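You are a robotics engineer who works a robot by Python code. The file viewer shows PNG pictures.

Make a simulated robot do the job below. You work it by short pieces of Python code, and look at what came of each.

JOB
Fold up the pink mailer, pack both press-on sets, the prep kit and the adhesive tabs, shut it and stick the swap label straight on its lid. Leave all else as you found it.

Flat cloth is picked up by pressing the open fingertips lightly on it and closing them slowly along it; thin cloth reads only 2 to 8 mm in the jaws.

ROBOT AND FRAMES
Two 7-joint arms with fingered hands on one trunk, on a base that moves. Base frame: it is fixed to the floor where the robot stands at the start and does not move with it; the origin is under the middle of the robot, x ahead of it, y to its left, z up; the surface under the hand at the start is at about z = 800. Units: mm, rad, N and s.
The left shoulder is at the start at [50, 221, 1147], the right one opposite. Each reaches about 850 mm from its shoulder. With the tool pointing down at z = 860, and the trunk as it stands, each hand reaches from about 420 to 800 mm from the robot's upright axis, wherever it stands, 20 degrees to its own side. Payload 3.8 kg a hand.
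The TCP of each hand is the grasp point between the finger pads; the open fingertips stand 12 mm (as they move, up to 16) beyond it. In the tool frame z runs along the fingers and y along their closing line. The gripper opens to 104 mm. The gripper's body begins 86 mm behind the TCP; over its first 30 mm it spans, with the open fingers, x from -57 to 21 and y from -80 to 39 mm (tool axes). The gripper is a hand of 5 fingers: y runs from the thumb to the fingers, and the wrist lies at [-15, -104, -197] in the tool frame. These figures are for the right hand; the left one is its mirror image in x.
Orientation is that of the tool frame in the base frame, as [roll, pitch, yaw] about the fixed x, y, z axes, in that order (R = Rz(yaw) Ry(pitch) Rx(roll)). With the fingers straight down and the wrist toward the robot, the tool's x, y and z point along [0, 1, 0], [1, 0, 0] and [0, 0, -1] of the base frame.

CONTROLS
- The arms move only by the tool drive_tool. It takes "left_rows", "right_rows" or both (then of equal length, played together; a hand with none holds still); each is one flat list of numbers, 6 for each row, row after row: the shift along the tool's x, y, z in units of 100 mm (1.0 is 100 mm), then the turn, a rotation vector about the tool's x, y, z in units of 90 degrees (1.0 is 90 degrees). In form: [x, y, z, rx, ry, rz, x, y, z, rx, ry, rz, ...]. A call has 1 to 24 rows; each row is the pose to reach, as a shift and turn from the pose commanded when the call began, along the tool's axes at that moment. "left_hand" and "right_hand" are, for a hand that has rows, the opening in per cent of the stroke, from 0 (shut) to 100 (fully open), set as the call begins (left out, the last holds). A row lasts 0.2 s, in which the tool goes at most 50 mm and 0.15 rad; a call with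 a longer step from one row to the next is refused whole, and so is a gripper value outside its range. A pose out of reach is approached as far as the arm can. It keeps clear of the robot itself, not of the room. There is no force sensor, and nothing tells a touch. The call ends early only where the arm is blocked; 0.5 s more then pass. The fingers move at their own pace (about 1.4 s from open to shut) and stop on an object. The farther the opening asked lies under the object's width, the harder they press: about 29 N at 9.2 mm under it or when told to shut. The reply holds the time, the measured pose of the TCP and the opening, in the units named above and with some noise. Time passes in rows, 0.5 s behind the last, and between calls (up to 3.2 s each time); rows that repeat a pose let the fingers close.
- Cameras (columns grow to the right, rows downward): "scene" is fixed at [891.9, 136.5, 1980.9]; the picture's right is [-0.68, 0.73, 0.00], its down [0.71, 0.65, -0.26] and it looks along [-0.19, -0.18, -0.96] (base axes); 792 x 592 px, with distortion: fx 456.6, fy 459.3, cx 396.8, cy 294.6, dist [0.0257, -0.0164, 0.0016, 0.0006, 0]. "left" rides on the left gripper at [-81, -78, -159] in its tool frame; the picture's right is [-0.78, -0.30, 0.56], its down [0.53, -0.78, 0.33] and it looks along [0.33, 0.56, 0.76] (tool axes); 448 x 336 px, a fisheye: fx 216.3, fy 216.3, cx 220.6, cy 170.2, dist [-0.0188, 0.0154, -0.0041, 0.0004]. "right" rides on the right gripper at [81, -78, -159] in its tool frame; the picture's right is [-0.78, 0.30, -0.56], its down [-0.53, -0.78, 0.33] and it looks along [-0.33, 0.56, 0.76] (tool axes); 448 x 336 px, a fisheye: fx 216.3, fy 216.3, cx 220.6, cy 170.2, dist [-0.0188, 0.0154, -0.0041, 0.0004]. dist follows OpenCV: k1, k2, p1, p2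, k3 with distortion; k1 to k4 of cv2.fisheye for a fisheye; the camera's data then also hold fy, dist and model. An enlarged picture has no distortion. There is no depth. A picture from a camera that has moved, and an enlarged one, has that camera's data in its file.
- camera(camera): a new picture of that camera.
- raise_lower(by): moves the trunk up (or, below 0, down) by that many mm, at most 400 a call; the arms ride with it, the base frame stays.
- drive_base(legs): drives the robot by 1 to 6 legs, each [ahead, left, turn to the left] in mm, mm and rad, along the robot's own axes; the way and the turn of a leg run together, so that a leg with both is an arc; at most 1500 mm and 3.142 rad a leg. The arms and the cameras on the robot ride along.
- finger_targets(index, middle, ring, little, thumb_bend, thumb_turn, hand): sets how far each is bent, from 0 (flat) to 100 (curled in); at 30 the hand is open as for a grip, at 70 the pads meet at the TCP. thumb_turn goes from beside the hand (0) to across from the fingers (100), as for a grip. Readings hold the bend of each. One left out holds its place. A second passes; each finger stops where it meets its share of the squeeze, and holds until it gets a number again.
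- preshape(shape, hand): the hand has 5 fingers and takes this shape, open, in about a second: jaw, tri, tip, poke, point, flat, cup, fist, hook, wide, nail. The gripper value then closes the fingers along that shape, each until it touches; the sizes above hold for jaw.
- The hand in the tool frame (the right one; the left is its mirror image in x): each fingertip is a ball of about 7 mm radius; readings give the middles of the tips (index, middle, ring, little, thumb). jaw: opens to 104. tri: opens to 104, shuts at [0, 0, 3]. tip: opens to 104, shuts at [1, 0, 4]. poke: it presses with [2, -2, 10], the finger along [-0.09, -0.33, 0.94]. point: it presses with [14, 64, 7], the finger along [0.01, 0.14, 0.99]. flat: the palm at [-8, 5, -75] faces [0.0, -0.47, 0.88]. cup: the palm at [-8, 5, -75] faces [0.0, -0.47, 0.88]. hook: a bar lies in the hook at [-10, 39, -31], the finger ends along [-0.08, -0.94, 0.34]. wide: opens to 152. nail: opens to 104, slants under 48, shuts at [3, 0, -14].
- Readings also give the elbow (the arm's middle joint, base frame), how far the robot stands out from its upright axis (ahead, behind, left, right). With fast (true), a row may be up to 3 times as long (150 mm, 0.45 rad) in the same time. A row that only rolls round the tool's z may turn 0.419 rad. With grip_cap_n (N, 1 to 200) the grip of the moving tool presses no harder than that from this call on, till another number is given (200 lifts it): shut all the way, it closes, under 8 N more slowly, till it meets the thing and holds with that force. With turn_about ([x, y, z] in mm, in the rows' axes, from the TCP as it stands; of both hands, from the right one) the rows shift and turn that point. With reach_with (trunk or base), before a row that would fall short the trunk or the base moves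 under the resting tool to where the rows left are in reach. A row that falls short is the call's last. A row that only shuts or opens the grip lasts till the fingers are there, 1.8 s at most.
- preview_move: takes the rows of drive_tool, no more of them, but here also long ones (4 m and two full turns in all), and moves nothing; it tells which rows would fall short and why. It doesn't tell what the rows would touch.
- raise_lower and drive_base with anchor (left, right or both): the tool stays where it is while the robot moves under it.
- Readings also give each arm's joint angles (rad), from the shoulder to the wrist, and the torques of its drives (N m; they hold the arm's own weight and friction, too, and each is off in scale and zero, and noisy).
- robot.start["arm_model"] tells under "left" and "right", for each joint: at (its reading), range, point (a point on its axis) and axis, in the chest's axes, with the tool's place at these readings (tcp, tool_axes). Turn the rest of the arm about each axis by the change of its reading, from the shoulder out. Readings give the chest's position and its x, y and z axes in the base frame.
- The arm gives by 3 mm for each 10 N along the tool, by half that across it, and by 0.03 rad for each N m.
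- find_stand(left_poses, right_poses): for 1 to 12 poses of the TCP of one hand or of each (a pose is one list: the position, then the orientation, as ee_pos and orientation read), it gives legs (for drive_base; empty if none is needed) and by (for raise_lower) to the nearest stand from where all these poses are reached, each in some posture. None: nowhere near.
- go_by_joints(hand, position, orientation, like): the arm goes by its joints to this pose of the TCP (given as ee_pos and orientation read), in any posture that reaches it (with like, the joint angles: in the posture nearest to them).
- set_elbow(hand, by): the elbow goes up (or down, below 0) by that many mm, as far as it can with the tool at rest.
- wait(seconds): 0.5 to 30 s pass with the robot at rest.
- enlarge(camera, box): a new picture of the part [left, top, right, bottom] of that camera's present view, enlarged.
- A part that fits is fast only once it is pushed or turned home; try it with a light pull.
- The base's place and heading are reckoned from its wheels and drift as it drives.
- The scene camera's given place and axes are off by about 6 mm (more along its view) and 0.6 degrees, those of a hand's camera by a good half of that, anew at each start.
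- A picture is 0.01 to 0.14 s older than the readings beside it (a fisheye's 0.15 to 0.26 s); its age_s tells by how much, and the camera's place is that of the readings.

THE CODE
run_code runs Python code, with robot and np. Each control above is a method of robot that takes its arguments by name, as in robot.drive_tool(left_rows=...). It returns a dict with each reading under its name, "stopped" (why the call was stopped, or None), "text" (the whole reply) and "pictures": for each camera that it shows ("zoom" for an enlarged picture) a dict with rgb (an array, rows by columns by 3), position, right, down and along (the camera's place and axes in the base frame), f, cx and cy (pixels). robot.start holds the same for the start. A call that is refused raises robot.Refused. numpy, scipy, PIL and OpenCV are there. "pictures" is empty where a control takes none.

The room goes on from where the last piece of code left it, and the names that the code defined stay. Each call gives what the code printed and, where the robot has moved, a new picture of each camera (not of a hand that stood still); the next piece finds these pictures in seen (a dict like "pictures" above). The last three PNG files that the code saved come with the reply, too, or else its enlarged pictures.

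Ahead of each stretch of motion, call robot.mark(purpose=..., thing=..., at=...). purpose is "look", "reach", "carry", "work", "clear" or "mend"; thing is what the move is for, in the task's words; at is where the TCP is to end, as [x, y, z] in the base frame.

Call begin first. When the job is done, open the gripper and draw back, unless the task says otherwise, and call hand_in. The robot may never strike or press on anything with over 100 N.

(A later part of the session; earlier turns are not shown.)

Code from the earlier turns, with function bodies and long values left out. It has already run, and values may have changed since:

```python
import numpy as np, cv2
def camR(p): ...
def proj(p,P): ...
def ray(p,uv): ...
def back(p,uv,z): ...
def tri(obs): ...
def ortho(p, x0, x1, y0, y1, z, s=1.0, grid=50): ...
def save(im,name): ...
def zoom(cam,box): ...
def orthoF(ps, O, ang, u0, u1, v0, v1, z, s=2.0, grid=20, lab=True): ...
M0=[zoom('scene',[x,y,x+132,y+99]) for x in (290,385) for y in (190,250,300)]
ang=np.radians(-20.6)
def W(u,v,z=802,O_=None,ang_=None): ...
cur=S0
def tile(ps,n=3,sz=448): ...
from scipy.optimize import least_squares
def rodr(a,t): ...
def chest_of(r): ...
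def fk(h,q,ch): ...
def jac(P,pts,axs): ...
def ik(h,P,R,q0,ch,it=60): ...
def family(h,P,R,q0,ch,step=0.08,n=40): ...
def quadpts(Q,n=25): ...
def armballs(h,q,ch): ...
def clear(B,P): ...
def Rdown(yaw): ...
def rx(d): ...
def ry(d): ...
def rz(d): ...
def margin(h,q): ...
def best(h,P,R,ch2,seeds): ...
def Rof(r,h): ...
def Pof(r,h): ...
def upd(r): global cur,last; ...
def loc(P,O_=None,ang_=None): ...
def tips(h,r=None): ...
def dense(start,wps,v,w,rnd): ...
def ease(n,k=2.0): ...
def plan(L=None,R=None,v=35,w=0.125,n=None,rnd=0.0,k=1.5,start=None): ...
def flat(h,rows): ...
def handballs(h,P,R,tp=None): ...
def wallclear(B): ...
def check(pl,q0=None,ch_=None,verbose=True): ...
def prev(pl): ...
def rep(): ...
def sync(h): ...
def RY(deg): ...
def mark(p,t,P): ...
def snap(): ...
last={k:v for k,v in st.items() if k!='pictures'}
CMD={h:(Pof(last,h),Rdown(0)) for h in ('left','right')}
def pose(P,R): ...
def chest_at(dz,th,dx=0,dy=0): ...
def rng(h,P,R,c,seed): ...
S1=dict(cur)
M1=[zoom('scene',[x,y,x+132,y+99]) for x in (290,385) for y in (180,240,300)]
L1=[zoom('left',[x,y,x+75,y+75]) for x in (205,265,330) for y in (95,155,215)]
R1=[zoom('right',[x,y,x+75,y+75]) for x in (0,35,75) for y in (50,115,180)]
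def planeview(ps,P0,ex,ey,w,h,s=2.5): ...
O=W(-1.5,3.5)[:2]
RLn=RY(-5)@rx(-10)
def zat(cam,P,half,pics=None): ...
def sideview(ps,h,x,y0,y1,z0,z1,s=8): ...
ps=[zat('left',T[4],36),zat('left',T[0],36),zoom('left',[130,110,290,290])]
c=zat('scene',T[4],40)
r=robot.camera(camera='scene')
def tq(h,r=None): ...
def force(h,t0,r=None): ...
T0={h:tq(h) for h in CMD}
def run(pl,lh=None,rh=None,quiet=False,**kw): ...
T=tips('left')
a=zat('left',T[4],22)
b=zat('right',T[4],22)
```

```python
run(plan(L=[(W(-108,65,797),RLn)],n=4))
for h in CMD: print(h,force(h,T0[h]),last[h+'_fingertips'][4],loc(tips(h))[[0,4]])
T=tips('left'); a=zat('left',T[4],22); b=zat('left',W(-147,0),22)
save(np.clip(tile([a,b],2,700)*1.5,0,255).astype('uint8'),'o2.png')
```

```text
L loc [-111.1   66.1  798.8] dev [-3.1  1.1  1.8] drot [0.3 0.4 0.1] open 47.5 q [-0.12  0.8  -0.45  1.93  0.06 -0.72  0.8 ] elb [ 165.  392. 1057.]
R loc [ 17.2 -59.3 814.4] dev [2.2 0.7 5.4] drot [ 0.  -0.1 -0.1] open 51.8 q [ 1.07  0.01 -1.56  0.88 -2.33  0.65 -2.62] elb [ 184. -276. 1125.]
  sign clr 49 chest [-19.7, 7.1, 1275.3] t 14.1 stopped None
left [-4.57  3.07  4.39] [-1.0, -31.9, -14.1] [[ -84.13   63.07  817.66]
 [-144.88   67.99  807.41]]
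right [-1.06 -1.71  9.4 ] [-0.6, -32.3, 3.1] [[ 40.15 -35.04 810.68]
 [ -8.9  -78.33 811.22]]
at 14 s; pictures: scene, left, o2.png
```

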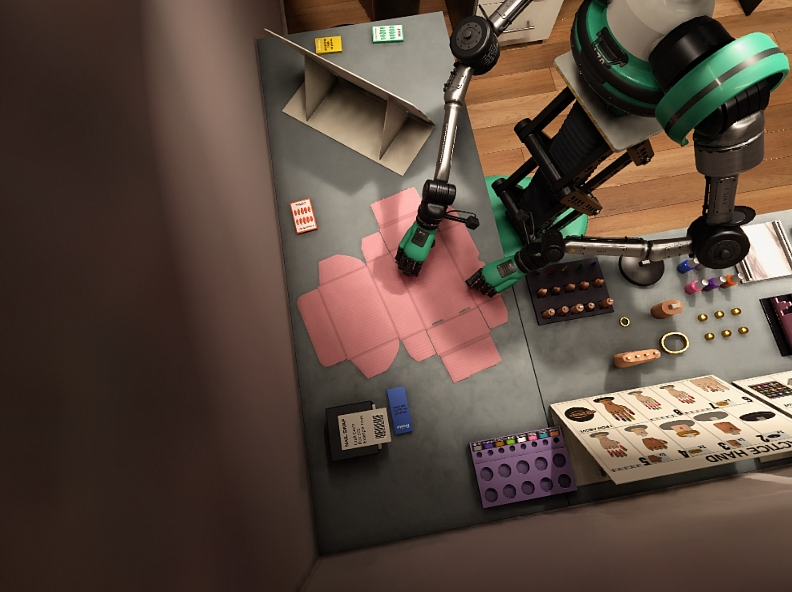

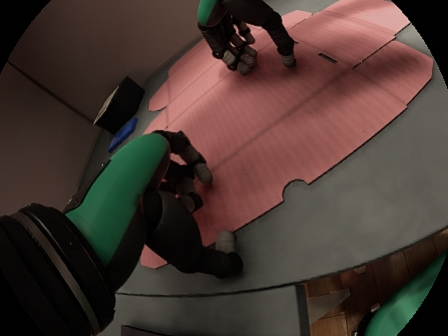

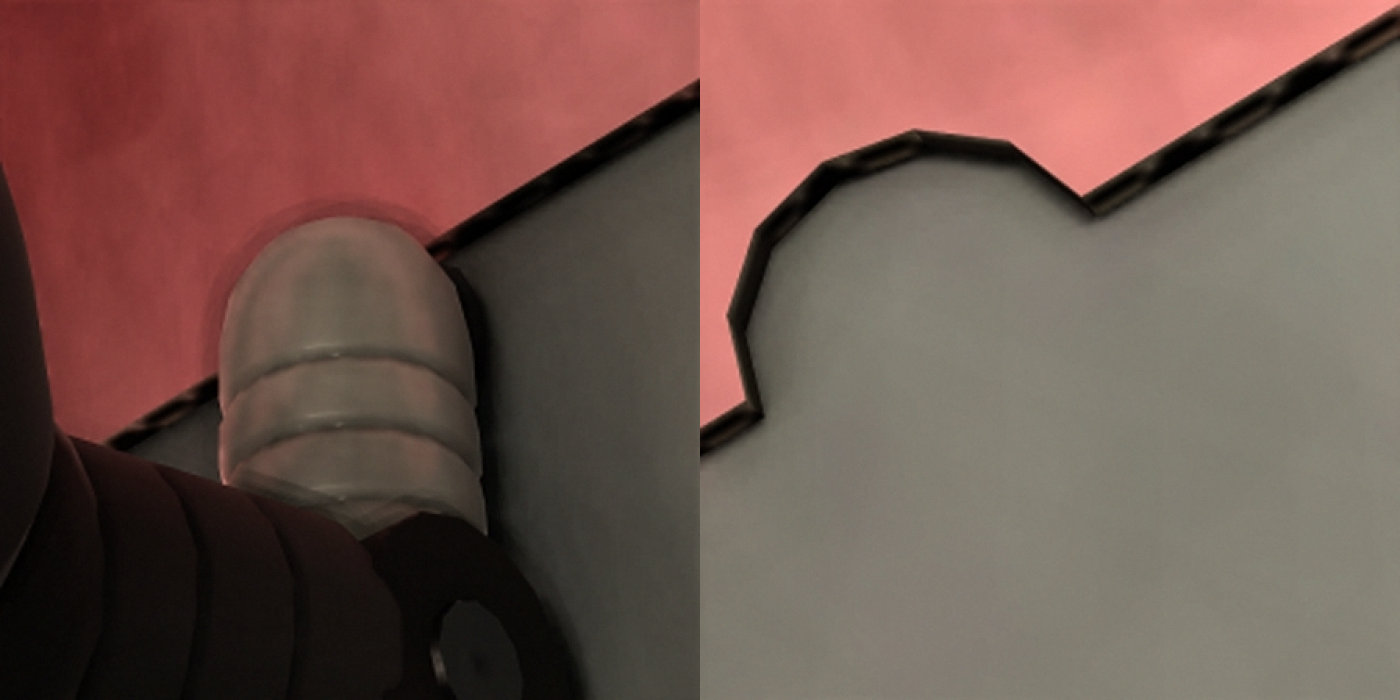

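```python
run(plan(L=[(W(-108,65,803),RLn),(W(-106,65,815),RLn)],n=5))
for h in CMD: print(h,force(h,T0[h]),last[h+'_fingertips'][4],loc(tips(h))[[0,4]])
T=tips('left'); a=zat('left',T[4],22); b=zat('left',W(-147,-40),50)
save(np.clip(tile([a,b],2,700)*1.5,0,255).astype('uint8'),'o2.png')
```

```text
L loc [-106.3   64.4  816.1] dev [-0.3 -0.6  1.1] drot [-0.   0.1  0.1] open 46.0 q [-0.12  0.83 -0.44  1.97  0.09 -0.75  0.79] elb [ 166.  391. 1063.]
R loc [ 16.5 -59.5 814.3] dev [1.5 0.5 5.3] drot [ 0.  -0.1  0.1] open 52.7 q [ 1.07  0.01 -1.56  0.88 -2.32  0.65 -2.62] elb [ 184. -276. 1125.]
  sign clr 48 chest [-19.3, 6.6, 1274.8] t 15.4 stopped None
left [-0.48  0.01  0.26] [-1.0, -30.2, -15.2] [[ -79.43   61.42  835.13]
 [-138.63   66.17  825.89]]
right [ 2.31 -1.7   7.07] [0.2, -34.6, 2.8] [[ 39.41 -35.14 810.58]
 [-11.89 -79.2  811.41]]
at 15 s; pictures: scene, left, o2.png
```

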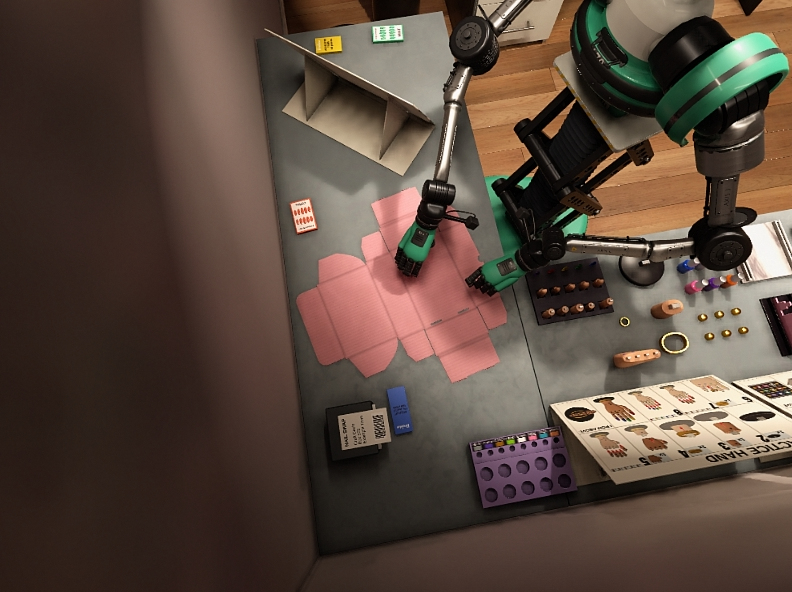

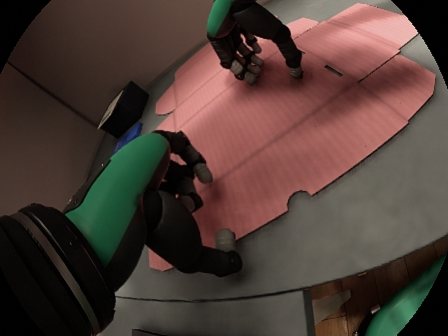

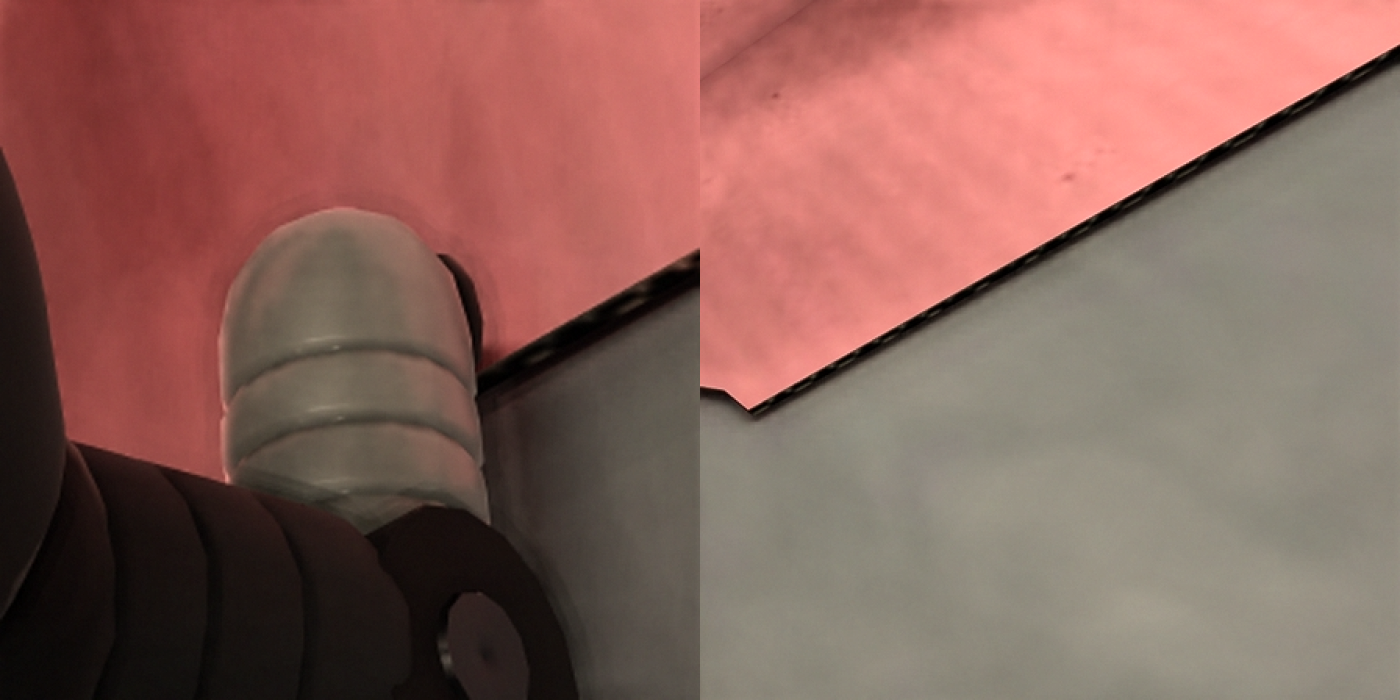

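```python
lib5=r'''
from scipy.ndimage import map_coordinates
def mir(pts): return [(u,-v) for u,v in pts]
notch=[(-147.5+11*np.sin(t),11*np.cos(t)) for t in np.linspace(0,np.pi,7)]
earF=[(-77.5,115),(-77.5,181.5),(-81.5,185.5),(-129.5,185.5),(-142.5,160),(-145.5,115)]
earB=[(-u,v) for u,v in earF]
outer=[(-74.5,118.5),(-76,122),(-76,192.5),(76,192.5),(76,122),(74.5,118.5)]
spine=[(-71.7,192.5),(-71.7,198.5),(71.7,198.5),(71.7,192.5)]
inner=[(-71.7,198.5),(-69,270),(-53.5,270),(-51.5,273.3),(-27.5,273.3),(-25.5,270),(25.5,270),(27.5,273.3),(51.5,273.3),(53.5,270),(69,270),(71.7,198.5)]
dust=[(151,107),(151.5,112),(154,121),(160,131),(169,141),(181,151),(195,161),(211.5,171.2),(263.5,171.2),(286,107)]
tuck=[(293,102.8),(342,102.8),(351,100),(357.5,93.5),(360,85),(360,-85),(357.5,-93.5),(351,-100),(342,-102.8),(293,-102.8)]
# name: (parent, point on hinge, axis (positive = folds up/inward), polygon)
PAN={'base':(None,None,None,[(-74.5,118.5),(74.5,118.5),(74.5,-118.5),(-74.5,-118.5)]),
 'F':('base',(-74.5,0),(0,1),[(-74.5,116),(-147.5,116)]+notch+[(-147.5,-116),(-74.5,-116)]),
 'B':('base',(74.5,0),(0,-1),[(74.5,116),(148,116),(148,-116),(74.5,-116)]),
 'lid':('B',(148,0),(0,-1),[(148,107.7),(293,107.7),(293,-107.7),(148,-107.7)]),
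 'T':('lid',(293,0),(0,-1),tuck)}
for s,sg in (('L',1),('R',-1)):
    f=(lambda p:p) if sg>0 else mir
    PAN['eF'+s]=('F',(0,115*sg),(sg,0),f(earF)); PAN['eB'+s]=('B',(0,115*sg),(sg,0),f(earB))
    PAN['o'+s]=('base',(0,118.5*sg),(sg,0),f(outer)); PAN['s'+s]=('o'+s,(0,192.5*sg),(sg,0),f(spine)); PAN['i'+s]=('s'+s,(0,198.5*sg),(sg,0),f(inner))
    PAN['d'+s]=('lid',(0,107*sg),(sg,0),f(dust))
def frames(st):
    R=rz(st['th'])@ry(st.get('pitch',0))@rx(st.get('roll',0)); F={'base':(R,np.array([st['x'],st['y'],st['z']]))}
    for k,(par,pt,ax,poly) in PAN.items():
        if par is None: continue
        a=st.get(k,0.)
        if k[0]=='s' and k not in st: a=st.get('r'+k[1],0.)/2
        if k[0]=='i' and k not in st: a=st.get('r'+k[1],0.)/2
        Rp,tp=F[par]; Ri=rodr([ax[0],ax[1],0],np.radians(a)); p=np.array([pt[0],pt[1],0.])
        F[k]=(Rp@Ri,tp+Rp@(p-Ri@p))
    return F
def pp(st,k,u,v,n=0.,F=None):
    R,t=(F or frames(st))[k]; return R@np.array([u,v,n])+t
def polys(st):
    F=frames(st); return {k:np.array([[u,v,0.] for u,v in PAN[k][3]])@F[k][0].T+F[k][1] for k in PAN}
def overlay(p,st,s=1.0,gain=1.3,only=None,tipsof=()):
    im=cv2.resize(np.clip(p['rgb']*float(gain),0,255).astype('uint8'),None,fx=s,fy=s,interpolation=cv2.INTER_CUBIC)
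    for k,Q in polys(st).items():
        if only and k not in only: continue
        pts=np.vstack([Q[i]+(Q[(i+1)%len(Q)]-Q[i])*np.linspace(0,1,8)[:,None] for i in range(len(Q))])
        if p.get('model')!='fisheye' and ((pts-p['position'])@p['along']).min()<5: continue
        uv=(proj(p,pts)+0.5)*s-0.5
        col=(0,255,255) if k[0] in 'ed' else (255,255,0) if k[0] in 'osi' else (0,255,0)
        cv2.polylines(im,[np.clip(uv*8,-1e6,1e6).round().astype(np.int32)],True,col,1,cv2.LINE_AA,3)
    for h in tipsof:
        for t in tips(h): cv2.circle(im,tuple(((proj(p,t)[0]+.5)*s-.5).round().astype(int).tolist()),3,(80,120,255),-1)
    return im
def pink(p):
    if 'pk' not in p:
        f=cv2.GaussianBlur(p['rgb'].astype(np.float32),(0,0),0.8); p['pk']=(f[...,0]-f[...,1])/(f[...,0]+f[...,1]+20); p['rr']=f[...,0]-f[...,1]
    return p['pk'],p['rr']
def outline_samples(keys=None,step=8):
    S=[]
    for k,(par,pt,ax,poly) in PAN.items():
        if par is None or k[0]=='s' or (keys and k not in keys): continue
        Q=np.array(poly,float); area=np.sum(Q[:,0]*np.roll(Q[:,1],-1)-Q[:,1]*np.roll(Q[:,0],-1))
        for i in range(len(Q)-1):
            d=Q[i+1]-Q[i]; l=np.linalg.norm(d)
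            if l<9: continue
            nn=np.array([d[1],-d[0]])/l*np.sign(area)
            for t in (np.arange(int(l//step))+.5)/int(l//step): S.append((k,Q[i]+d*t,nn))
    return S
OS=outline_samples()
def wpts(st,S):
    F=frames(st); P=np.array([F[k][0]@np.r_[q,0]+F[k][1] for k,q,n in S]); N=np.array([F[k][0]@np.r_[n,0] for k,q,n in S]); return P,N
def find_edges(p,st,S,rng=6.):
    pk,rr=pink(p); P,N=wpts(st,S); ts=np.arange(-rng-3,rng+3.01,0.25); h,w=pk.shape; out=[]
    uv=proj(p,(P[:,None]+N[:,None]*ts[None,:,None]).reshape(-1,3)).reshape(len(P),len(ts),2)
    ok=(uv[...,0].min(1)>2)&(uv[...,0].max(1)<w-3)&(uv[...,1].min(1)>2)&(uv[...,1].max(1)<h-3)&((P-p['position'])@p['along']>10)
    for i in np.where(ok)[0]:
        a=map_coordinates(pk,uv[i,:,::-1].T,order=1); b=map_coordinates(rr,uv[i,:,::-1].T,order=1); g=map_coordinates(p['rgb'][...,1].astype(np.float32),uv[i,:,::-1].T,order=1)
        sc_=np.array([b[j-6:j].mean()-b[j+1:j+7].mean() for j in range(12,len(ts)-12)]); j=sc_.argmax()+12
        if j in (12,len(ts)-13): continue
        if a[j-12:j-5].min()>0.13 and abs(a[j+8:j+13]).max()<0.08 and g[j+8:j+13].mean()>0.3*g[j-12:j-5].mean():
            lev=(b[j-10:j-5].mean()+b[j+8:j+13].mean())/2; jj=[m for m in range(j-6,j+6) if b[m]>=lev>b[m+1]]
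            if not jj: continue
            m=jj[0]; f=(b[m]-lev)/(b[m]-b[m+1]); out.append((i,uv[i,m]*(1-f)+uv[i,m+1]*f))
    return out
def edge_res(p,st,S,E,PN=None):
    idx=[i for i,_ in E]; P,N=PN if PN is not None else wpts(st,S); P,N=P[idx],N[idx]
    F=frames(st); Zn=np.array([F[S[i][0]][0][:,2] for i in idx]); Tn=np.cross(Zn,N)
    v=ray(p,np.array([u for _,u in E])); c=np.cross(v,Tn); c/=np.linalg.norm(c,axis=1,keepdims=True)
    return ((P-p['position'])*c).sum(1)
def fit(ps,st,keys,S=None,rngs=(12,5,3),verbose=True):
    S=S or OS; st=dict(st)
    for rg in rngs:
        Es=[(p,find_edges(p,st,S,rg)) for p in ps]; Es=[(p,E) for p,E in Es if len(E)]
        x0=np.array([st.get(k,0.) for k in keys])
        def f(x):
            s2={**st,**dict(zip(keys,x))}; PN=wpts(s2,S)
            return np.r_[np.concatenate([edge_res(p,s2,S,E,PN) for p,E in Es]),(x-x0)*0.02]
        r=least_squares(f,x0,loss='soft_l1',f_scale=0.7); st.update({k:float(v) for k,v in zip(keys,r.x)})
    if verbose: print({k:round(st[k],2) for k in keys},'n',len(r.fun)-len(keys),'rms %.2f'%np.sqrt(np.mean(r.fun**2)))
    return st
def cover(cam,pts,size,maxn=12):
    p=robot.camera(camera=cam)['pictures'][cam]; cur[cam]=p; uv=proj(p,pts); h,w=p['rgb'].shape[:2]
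    uv=uv[(uv[:,0]>0)&(uv[:,0]<w)&(uv[:,1]>0)&(uv[:,1]<h)]; out=[]; sy=size*0.75 if cam=='scene' else size
    while len(uv) and len(out)<maxn:
        cnt=[((abs(uv[:,0]-c[0])<size*.42)&(abs(uv[:,1]-c[1])<sy*.42)).sum() for c in uv]; c=uv[int(np.argmax(cnt))]
        x=np.clip(c[0],size/2,w-size/2); y=np.clip(c[1],sy/2,h-sy/2)
        out.append(zoom(cam,[x-size/2,y-sy/2,x+size/2,y+sy/2])); uv=uv[~((abs(uv[:,0]-c[0])<size*.42)&(abs(uv[:,1]-c[1])<sy*.42))]
    return out
'''
open('lib5.py','w').write(lib5); exec(lib5)
st0=dict(x=553.2,y=-36.1,z=802.,th=-20.6)
K=['x','y','z','th']
print('scene0'); s_sc0=fit(M1,st0,K)
print('left1'); fit(L1,dict(st0,x=O[0],y=O[1]),K); print('right1'); fit(R1,dict(st0,x=O[0],y=O[1]),K)
g=dict(st0,x=559,y=-40,th=-24)
pts=wpts(g,OS)[0]
M2=cover('scene',pts,132); L2=cover('left',pts,75); R2=cover('right',pts,75)
print('scene2'); s2=fit(M2,dict(g,z=s_sc0['z']),['x','y','th'],rngs=(20,10,4))
g=dict(s2,x=s2['x']+6.5,y=s2['y']+6,z=802)
print('left2'); sL=fit(L2,g,K); print('right2'); sR=fit(R2,g,K)
save(np.hstack([overlay(cur['left'],sL,2,tipsof=('left','right')),overlay(cur['right'],sR,2,1,tipsof=('left','right'))]),'o.png')
```

```text
scene0
{'x': 553.2, 'y': -35.92, 'z': 802.47, 'th': -20.64} n 302 rms 0.38
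left1
{'x': 560.13, 'y': -30.52, 'z': 803.15, 'th': -20.6} n 277 rms 0.36
right1
{'x': 558.92, 'y': -28.49, 'z': 801.42, 'th': -20.64} n 228 rms 0.54
scene2
{'x': 559.21, 'y': -40.68, 'th': -23.98} n 308 rms 0.42
left2
{'x': 567.28, 'y': -36.49, 'z': 805.09, 'th': -23.82} n 224 rms 0.33
right2
{'x': 566.66, 'y': -33.0, 'z': 802.59, 'th': -24.2} n 181 rms 0.29
at 15 s; pictures: o.png
```

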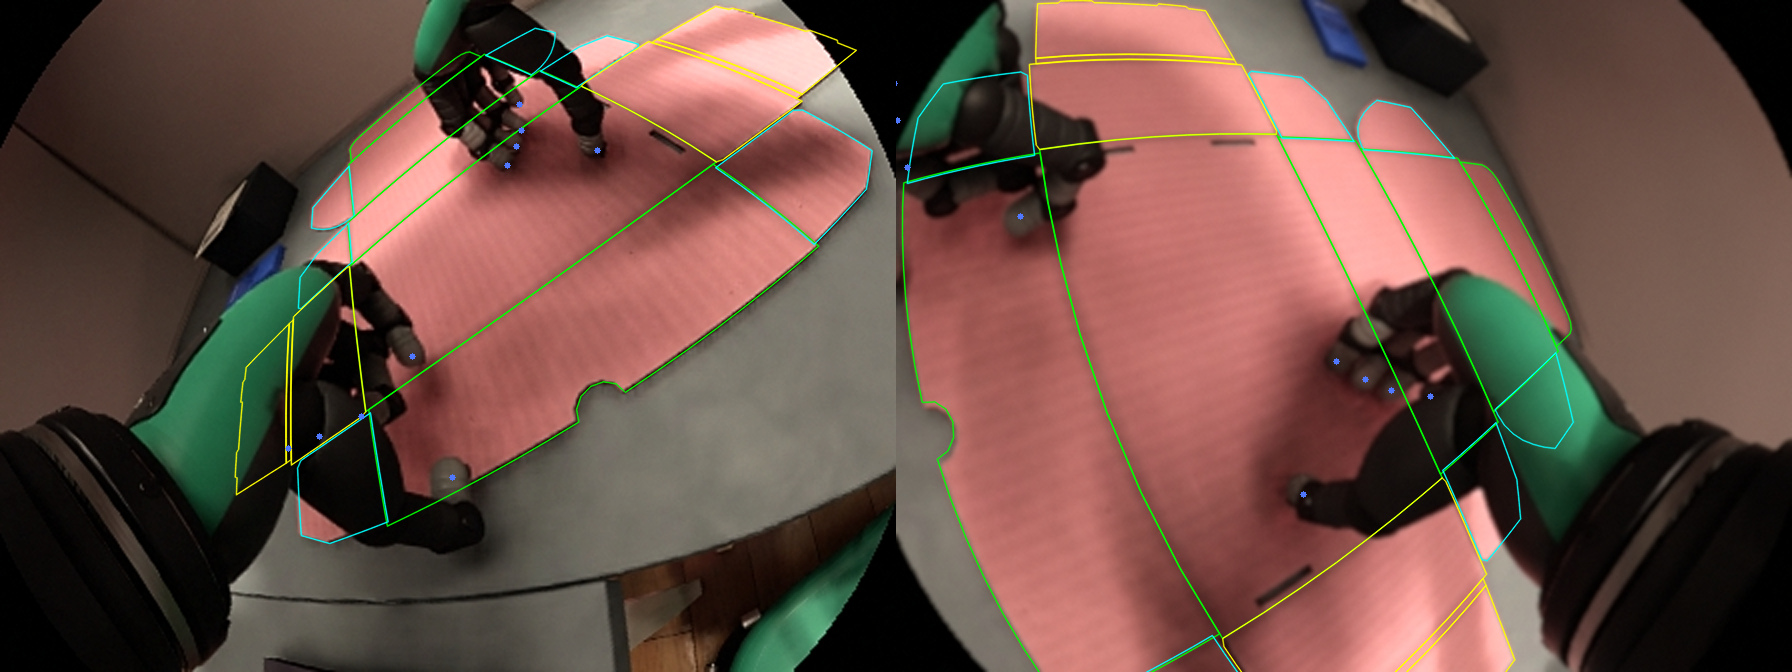

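```python
SCOFF=np.array([7.0,5.5,0])
_zoom0=zoom
def fixp(cam,p):
    if cam=='scene': p['position']=np.array(p['position'])+SCOFF
    return p
def zoom(cam,box): return fixp(cam,robot.enlarge(camera=cam,box=[int(b) for b in box])['pictures']['zoom'])
def shot(cam):
    cur[cam]=fixp(cam,robot.camera(camera=cam)['pictures'][cam]); return cur[cam]
def snap():
    for c in ('scene','left','right'): shot(c)
def zat(cam,P,half):
    p=shot(cam); uv=proj(p,P)[0]; h,w=p['rgb'].shape[:2]; hy=half if cam!='scene' else half*0.75
    x=np.clip(uv[0],half,w-half); y=np.clip(uv[1],hy,h-hy)
    return zoom(cam,[x-half,y-hy,x+half,y+hy])
def setframe(s):
    global O,ang,BX
    BX=dict(s); O=np.array([s['x'],s['y']]); ang=np.radians(s['th'])
setframe(dict(x=567.,y=-35.,z=803.,th=-24.))
RLn=RY(0)@rx(-4)
PR,RR=CMD['right']; print(loc(PR),loc(CMD['left'][0]))
mark('mend','pink mailer front wall',W(-118,40,792))
pl=plan(L=[(W(-128,45,808),RLn),(W(-129,40,800),RLn,6),(W(-129,40,792),RLn,4)],R=[(PR+[0,0,-9],RR)],v=15); check(pl); run(pl)
for h in CMD: print(h,force(h,T0[h]),last[h+'_fingertips'][4],loc(tips(h))[[0,4]])
T=tips('left'); a=zat('left',T[4],22)
run(plan(L=[(W(-114,40,792),RLn)],n=6))
for h in CMD: print(h,force(h,T0[h]),last[h+'_fingertips'][4],loc(tips(h))[[0,4]])
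T=tips('left'); b=zat('left',T[4],22)
save(np.clip(tile([a,b],2,700)*1.7,0,255).astype('uint8'),'o2.png')
s=fit(cover('scene',wpts(BX,OS)[0],132),BX,['x','y','th'])
```

```text
[  9.87 -57.38 809.  ] [-118.33   60.23  815.  ]
n 7 errL 0.0 margL 0.55 errR 0.1 margR 0.37 | hands 55 sign 49 wall 289 
  qL [-0.05  0.76 -0.51  1.92  0.11 -0.86  0.77] [ 171.  374. 1050.] 
  qR [ 1.05 -0.02 -1.57  0.83 -2.32  0.62 -2.63] [ 183. -270. 1121.]
L loc [-131.8   39.9  795.4] dev [-2.8 -0.1  3.4] drot [-0.1 -0.3 -0.2] open 46.0 q [-0.06  0.76 -0.5   1.93  0.12 -0.87  0.76] elb [ 170.  377. 1046.]
R loc [ 10.2 -54.6 813.8] dev [ 0.3  2.8 13.8] drot [ 0.4 -0.1 -0. ] open 51.9 q [ 1.07 -0.01 -1.56  0.85 -2.31  0.64 -2.63] elb [ 186. -273. 1124.]
  sign clr 53 chest [-22.0, 9.3, 1274.0] t 17.3 stopped None
left [0.53 0.16 1.85] [-1.0, -30.2, -15.2] [[-103.07   39.13  811.69]
 [-163.09   39.01  808.31]]
right [-3.9  -2.34 24.31] [-1.2, -36.5, 1.4] [[ 30.61 -30.59 811.05]
 [-17.68 -78.18 812.26]]
L loc [-120.4   38.9  797.1] dev [-6.4 -1.1  5.1] drot [ 0.2  0.1 -0.2] open 47.0 q [-0.01  0.74 -0.52  1.9   0.15 -0.88  0.73] elb [ 179.  366. 1044.]
R loc [ 10.6 -55.4 814.4] dev [ 0.8  2.  14.4] drot [ 0.3 -0.4 -0.1] open 52.0 q [ 1.07 -0.01 -1.56  0.85 -2.31  0.64 -2.63] elb [ 186. -273. 1124.]
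  sign clr 53 chest [-23.6, 7.8, 1275.6] t 18.8 stopped None
left [-8.37  5.22  7.29] [-1.0, -32.2, -13.6] [[ -91.53   38.03  813.16]
 [-153.46   37.99  808.53]]
right [-0.92 -2.48 21.17] [-1.9, -35.6, 3.1] [[ 31.27 -31.42 810.35]
 [-16.12 -78.88 811.02]]
{'x': 566.45, 'y': -35.17, 'th': -24.01} n 335 rms 0.44
at 19 s; pictures: scene, left, o2.png
```

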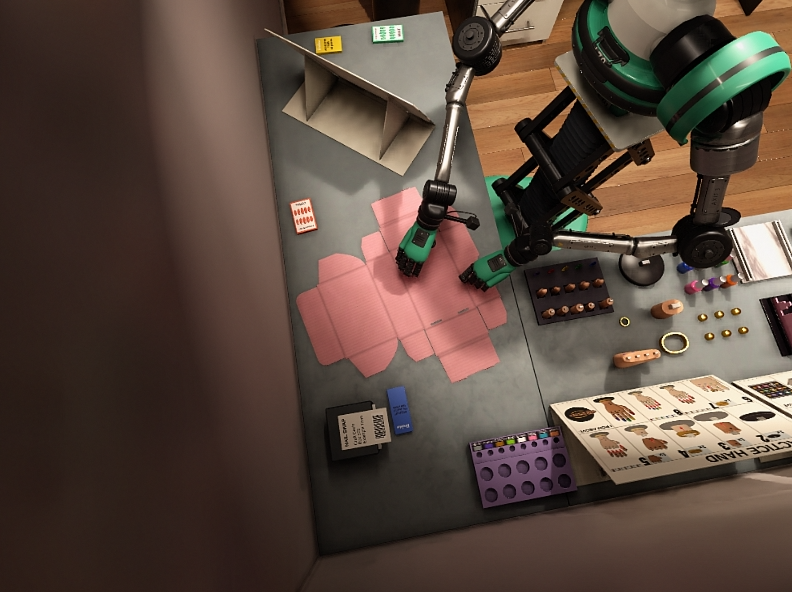

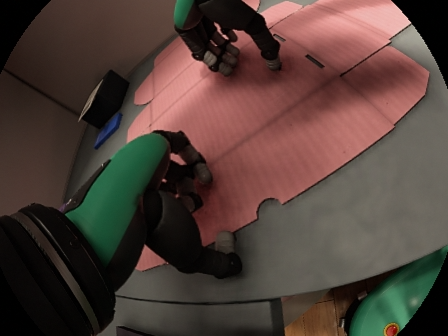

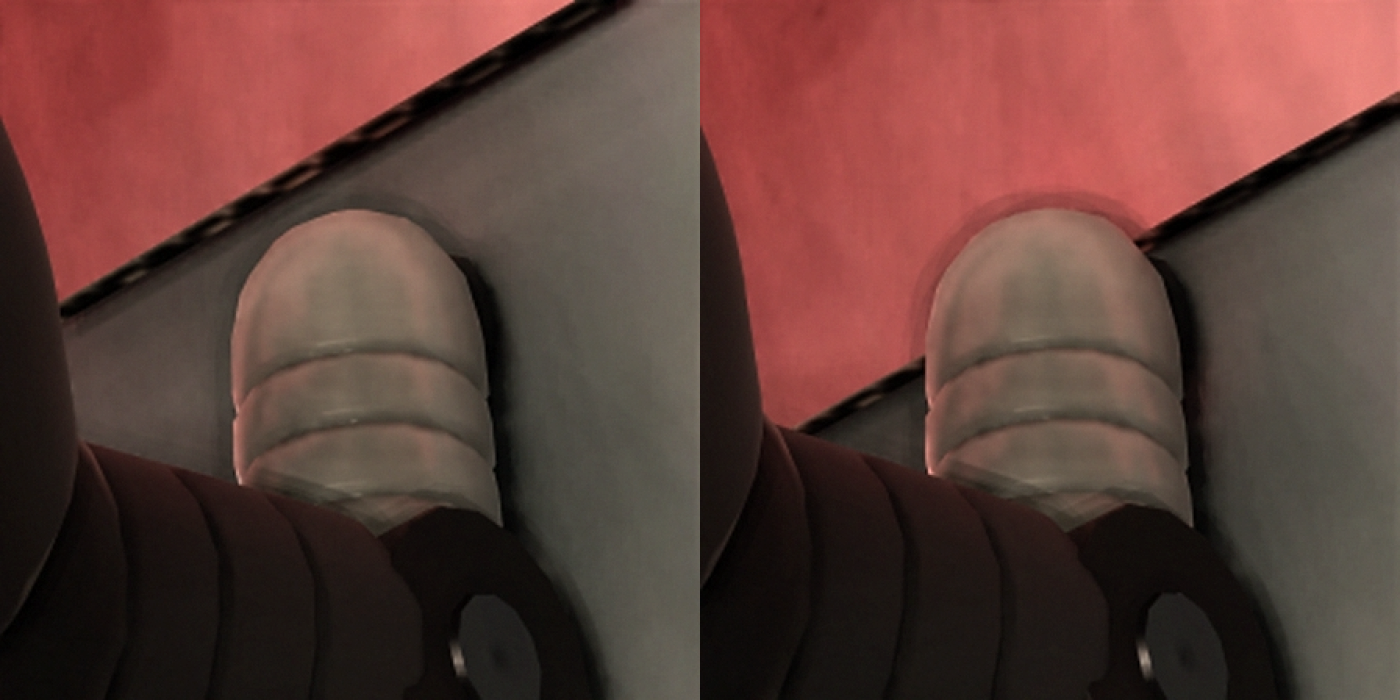

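```python
run(plan(L=[(W(-112.5,40,795),RLn),(W(-112,40,808),RLn)],n=8))
for h in CMD: print(h,force(h,T0[h]),last[h+'_fingertips'][4],loc(tips(h))[[0,4]])
T=tips('left'); a=zat('left',T[4],22); b=zat('left',W(-147,-40),50)
save(np.clip(tile([a,b],2,700)*1.5,0,255).astype('uint8'),'o2.png')
s=fit(cover('left',wpts(BX,OS)[0],75),dict(BX,z=805),['x','y','th','z','F'])
```

```text
L loc [-118.8   41.3  807.8] dev [-6.8  1.3 -0.2] drot [ 0.2  0.  -0.2] open 45.3 q [-0.01  0.75 -0.51  1.93  0.16 -0.9   0.73] elb [ 182.  371. 1047.]
R loc [ 11.8 -54.6 814.6] dev [ 2.   2.8 14.6] drot [ 0.2 -0.3 -0.1] open 52.0 q [ 1.07 -0.01 -1.56  0.85 -2.31  0.64 -2.63] elb [ 186. -273. 1124.]
  sign clr 52 chest [-22.7, 8.2, 1274.1] t 20.4 stopped None
left [-8.84  7.28  1.29] [-1.6, -30.8, -14.2] [[ -89.87   40.43  823.89]
 [-150.44   39.72  819.88]]
right [-0.96 -3.28 22.39] [-1.6, -34.5, 3.5] [[ 33.41 -31.07 810.29]
 [-14.25 -77.21 810.9 ]]
{'x': 569.27, 'y': -36.96, 'th': -24.82, 'z': 805.5, 'F': 6.14} n 170 rms 0.36
at 20 s; pictures: scene, left, o2.png
```

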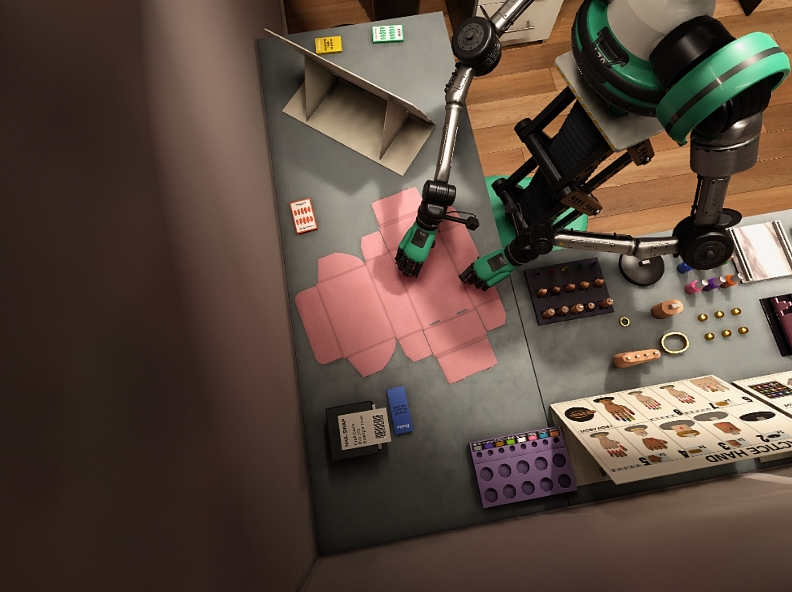

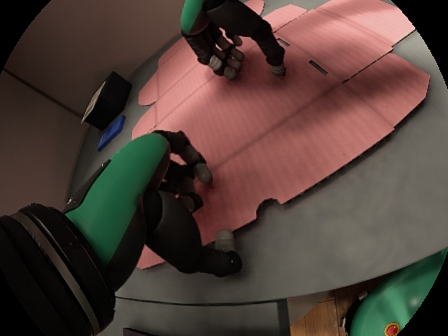

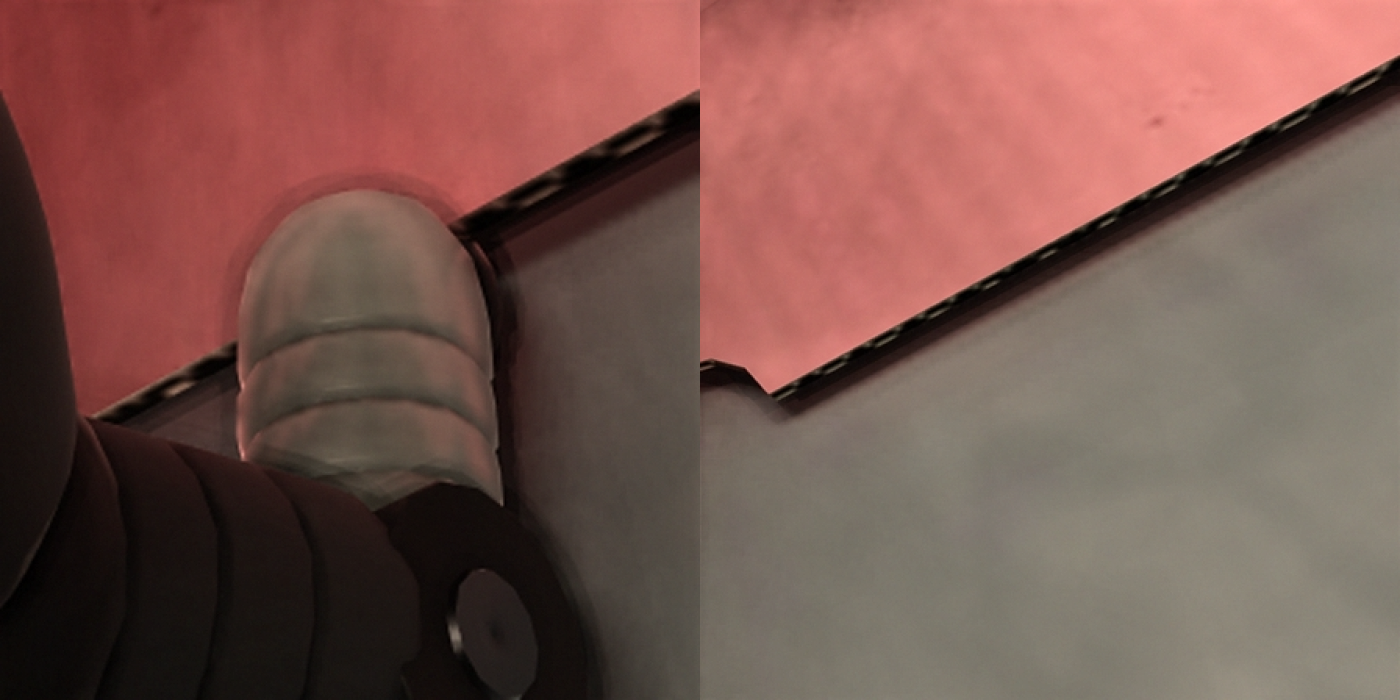

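```python
setframe(dict(x=568.7,y=-36.2,z=803.,th=-24.8))
Ctool=np.array([-1.2,-24.5,-8.3])
P,R=CMD['left']; c=loc(P+R@Ctool); cm=loc(Pof(last,'left')+Rof(last,'left')@(np.array(last['left_fingertips'][4])+[0,5.5,7])); print(c,cm,np.hypot(c[0]+74.5,c[2]-802),np.hypot(cm[0]+74.5,cm[2]-802),np.degrees(np.arctan2(c[2]-802,-74.5-c[0])))
def at(Pw,R,ct): return (Pw-R@np.array(ct,float),R)
rho=np.hypot(c[0]+74.5,c[2]-802)+1
wp=[]
for th_ in (15,22,30,38,46):
    Rr=RY(0.8)@rx(-4+(th_-10)*0.4); t=np.radians(th_)
    wp.append(at(W(-74.5-rho*np.cos(t),c[1],802+rho*np.sin(t)),Rr,Ctool))
pl=plan(L=wp,v=6); check(pl)
```

```text
[-139.59   37.26  814.57] [-147.07   38.08  813.27] 66.29693518580169 73.44160179229799 10.930188956871897
n 8 errL 0.0 margL 0.60 errR 0.0 margR 0.34 | hands 13 sign 54 wall 289 
  qL [ 0.27  0.7  -0.55  1.82  0.48 -1.23  0.56] [ 232.  336. 1053.] 
  qR [ 1.06 -0.03 -1.56  0.8  -2.3   0.61 -2.66] [ 181. -265. 1122.]
at 20 s; pictures: none, as the robot has not moved
```

```python
mark('work','pink mailer front wall',pl['left'][-1][0])
run(pl)
for h in CMD: print(h,force(h,T0[h]),last[h+'_fingertips'][4],loc(tips(h))[[0,4]])
def cover(cam,pts,size,maxn=12):
    p=shot(cam); uv=proj(p,pts); h,w=p['rgb'].shape[:2]
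    uv=uv[(uv[:,0]>0)&(uv[:,0]<w)&(uv[:,1]>0)&(uv[:,1]<h)]; out=[]; sy=size*0.75 if cam=='scene' else size
    while len(uv) and len(out)<maxn:
        cnt=[((abs(uv[:,0]-c[0])<size*.42)&(abs(uv[:,1]-c[1])<sy*.42)).sum() for c in uv]; c=uv[int(np.argmax(cnt))]
        x=np.clip(c[0],size/2,w-size/2); y=np.clip(c[1],sy/2,h-sy/2)
        out.append(zoom(cam,[x-size/2,y-sy/2,x+size/2,y+sy/2])); uv=uv[~((abs(uv[:,0]-c[0])<size*.42)&(abs(uv[:,1]-c[1])<sy*.42))]
    return out
g=dict(BX,F=44)
s=fit(cover('scene',wpts(g,OS)[0],132),g,['x','y','th','F'])
T=tips('left'); a=zat('left',T[4],22); b=zat('scene',W(0,0),130)
save(np.clip(a['rgb']*1.5,0,255).astype('uint8'),'o2.png'); save(overlay(b,s),'o.png')
```

```text
L loc [-99.6  39.4 839.1] dev [-1.   0.7  1.3] drot [ 0.2 -0.   0.2] open 45.5 q [ 0.26  0.7  -0.55  1.83  0.47 -1.24  0.56] elb [ 234.  336. 1053.]
R loc [ 10.9 -54.  814.6] dev [ 2.2  2.8 14.6] drot [ 0.4 -0.2 -0.1] open 52.0 q [ 1.07 -0.01 -1.56  0.86 -2.31  0.64 -2.63] elb [ 188. -273. 1128.]
  sign clr 51 chest [-22.0, 7.2, 1274.0] t 23.1 stopped None
left [ 0.27 -0.32 -3.15] [-2.4, -29.9, -15.7] [[ -67.66   39.26  847.53]
 [-126.14   36.51  859.96]]
right [-0.76 -2.29 21.93] [-0.5, -35.0, 3.0] [[ 32.11 -30.18 810.3 ]
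 [-15.99 -76.45 811.4 ]]
{'x': 569.64, 'y': -36.24, 'th': -25.04, 'F': -0.28} n 339 rms 0.40
at 23 s; pictures: scene, left, o2.png, o.png
```

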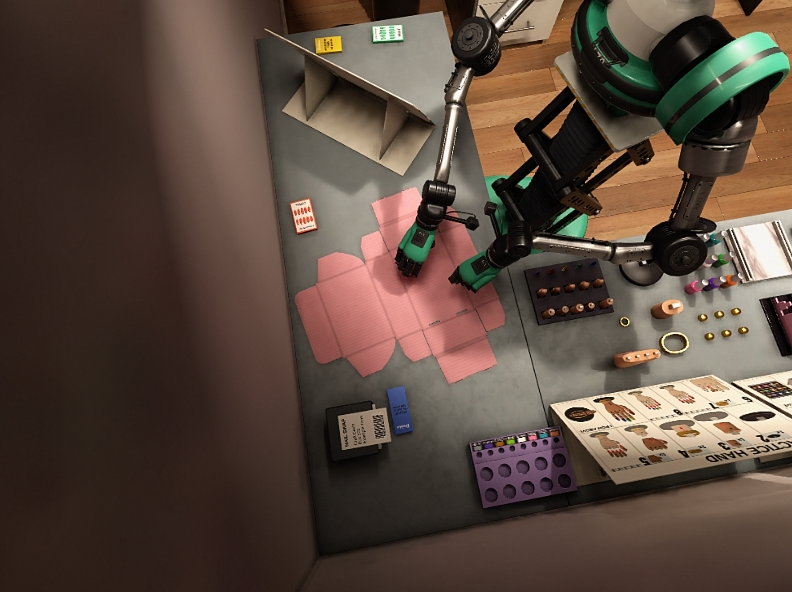

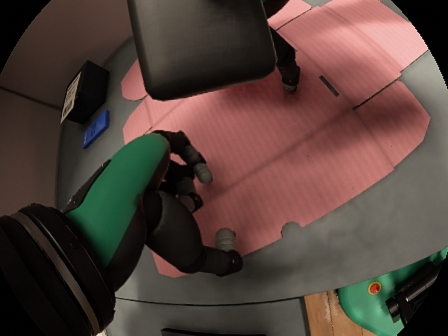

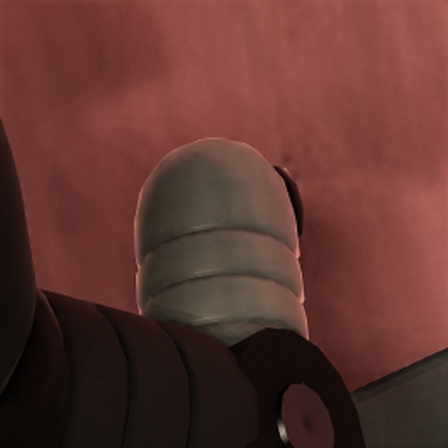

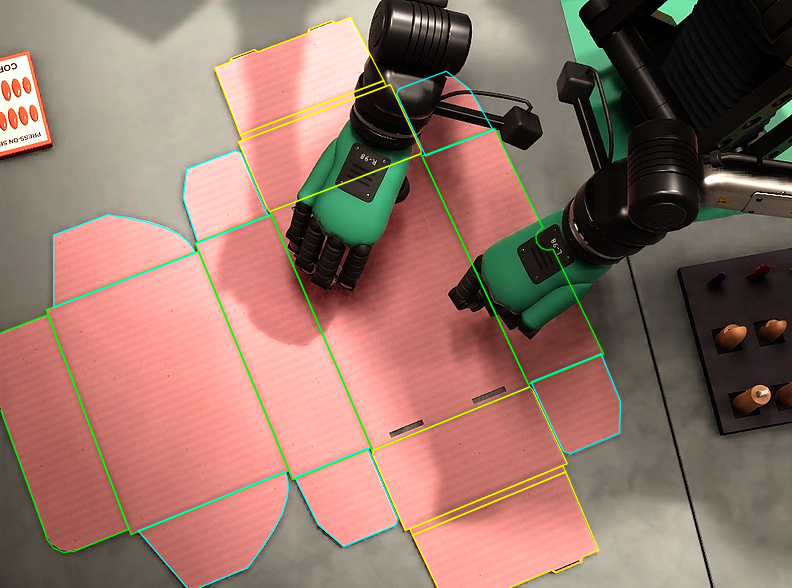

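```python
setframe(dict(x=569.6,y=-36.2,z=803.,th=-25.0))
T=tips('right'); a=zat('left',T[4],14); b=zat('right',T[4],16); c=zat('right',tips('left')[0],20); d=zat('right',T[0],16)
save(np.clip(tile([a,b,c,d],2,640)*1.8,0,255).astype('uint8'),'o.png')
P,R=Pof(last,'right'),Rof(last,'right'); print(R.T@(a['position']-T[4]),a['f'],proj(a,T[4]))
```

```text
[ 108.22  -79.66 -198.61] 1671.3 [[222.2  233.84]]
at 23 s; pictures: o.png
```

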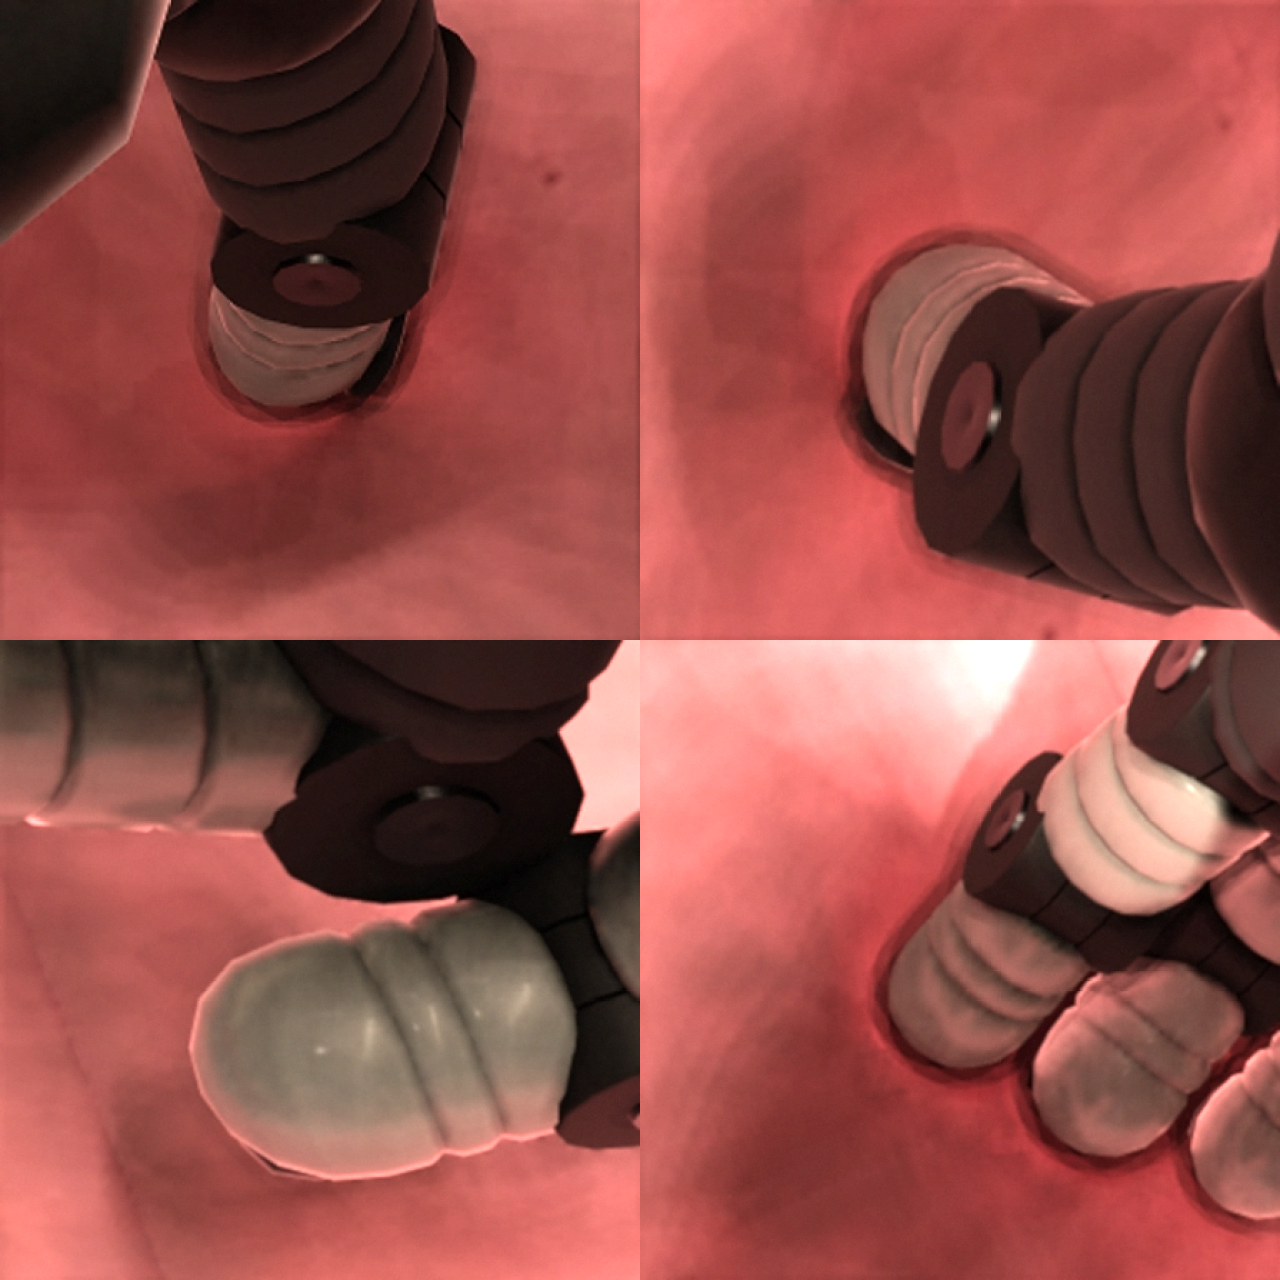

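```python
for p in M1+M0+M2: p['position']=np.array([891.9,136.5,1980.9])+SCOFF
s1=dict(S1['scene']); s1['position']=np.array([891.9,136.5,1980.9])+SCOFF
a=orthoF([s1],O,ang,-380,480,-480,480,801,1.3,40)
b=orthoF([shot('left')],O,ang,-380,480,-480,480,801,1.3,40)
save(np.clip(a*1.4,0,255).astype('uint8'),'o.png'); save(np.clip(b[560:,300:1000]*1.4,0,255).astype('uint8'),'o2.png')
```

```text
at 23 s; pictures: o.png, o2.png
```

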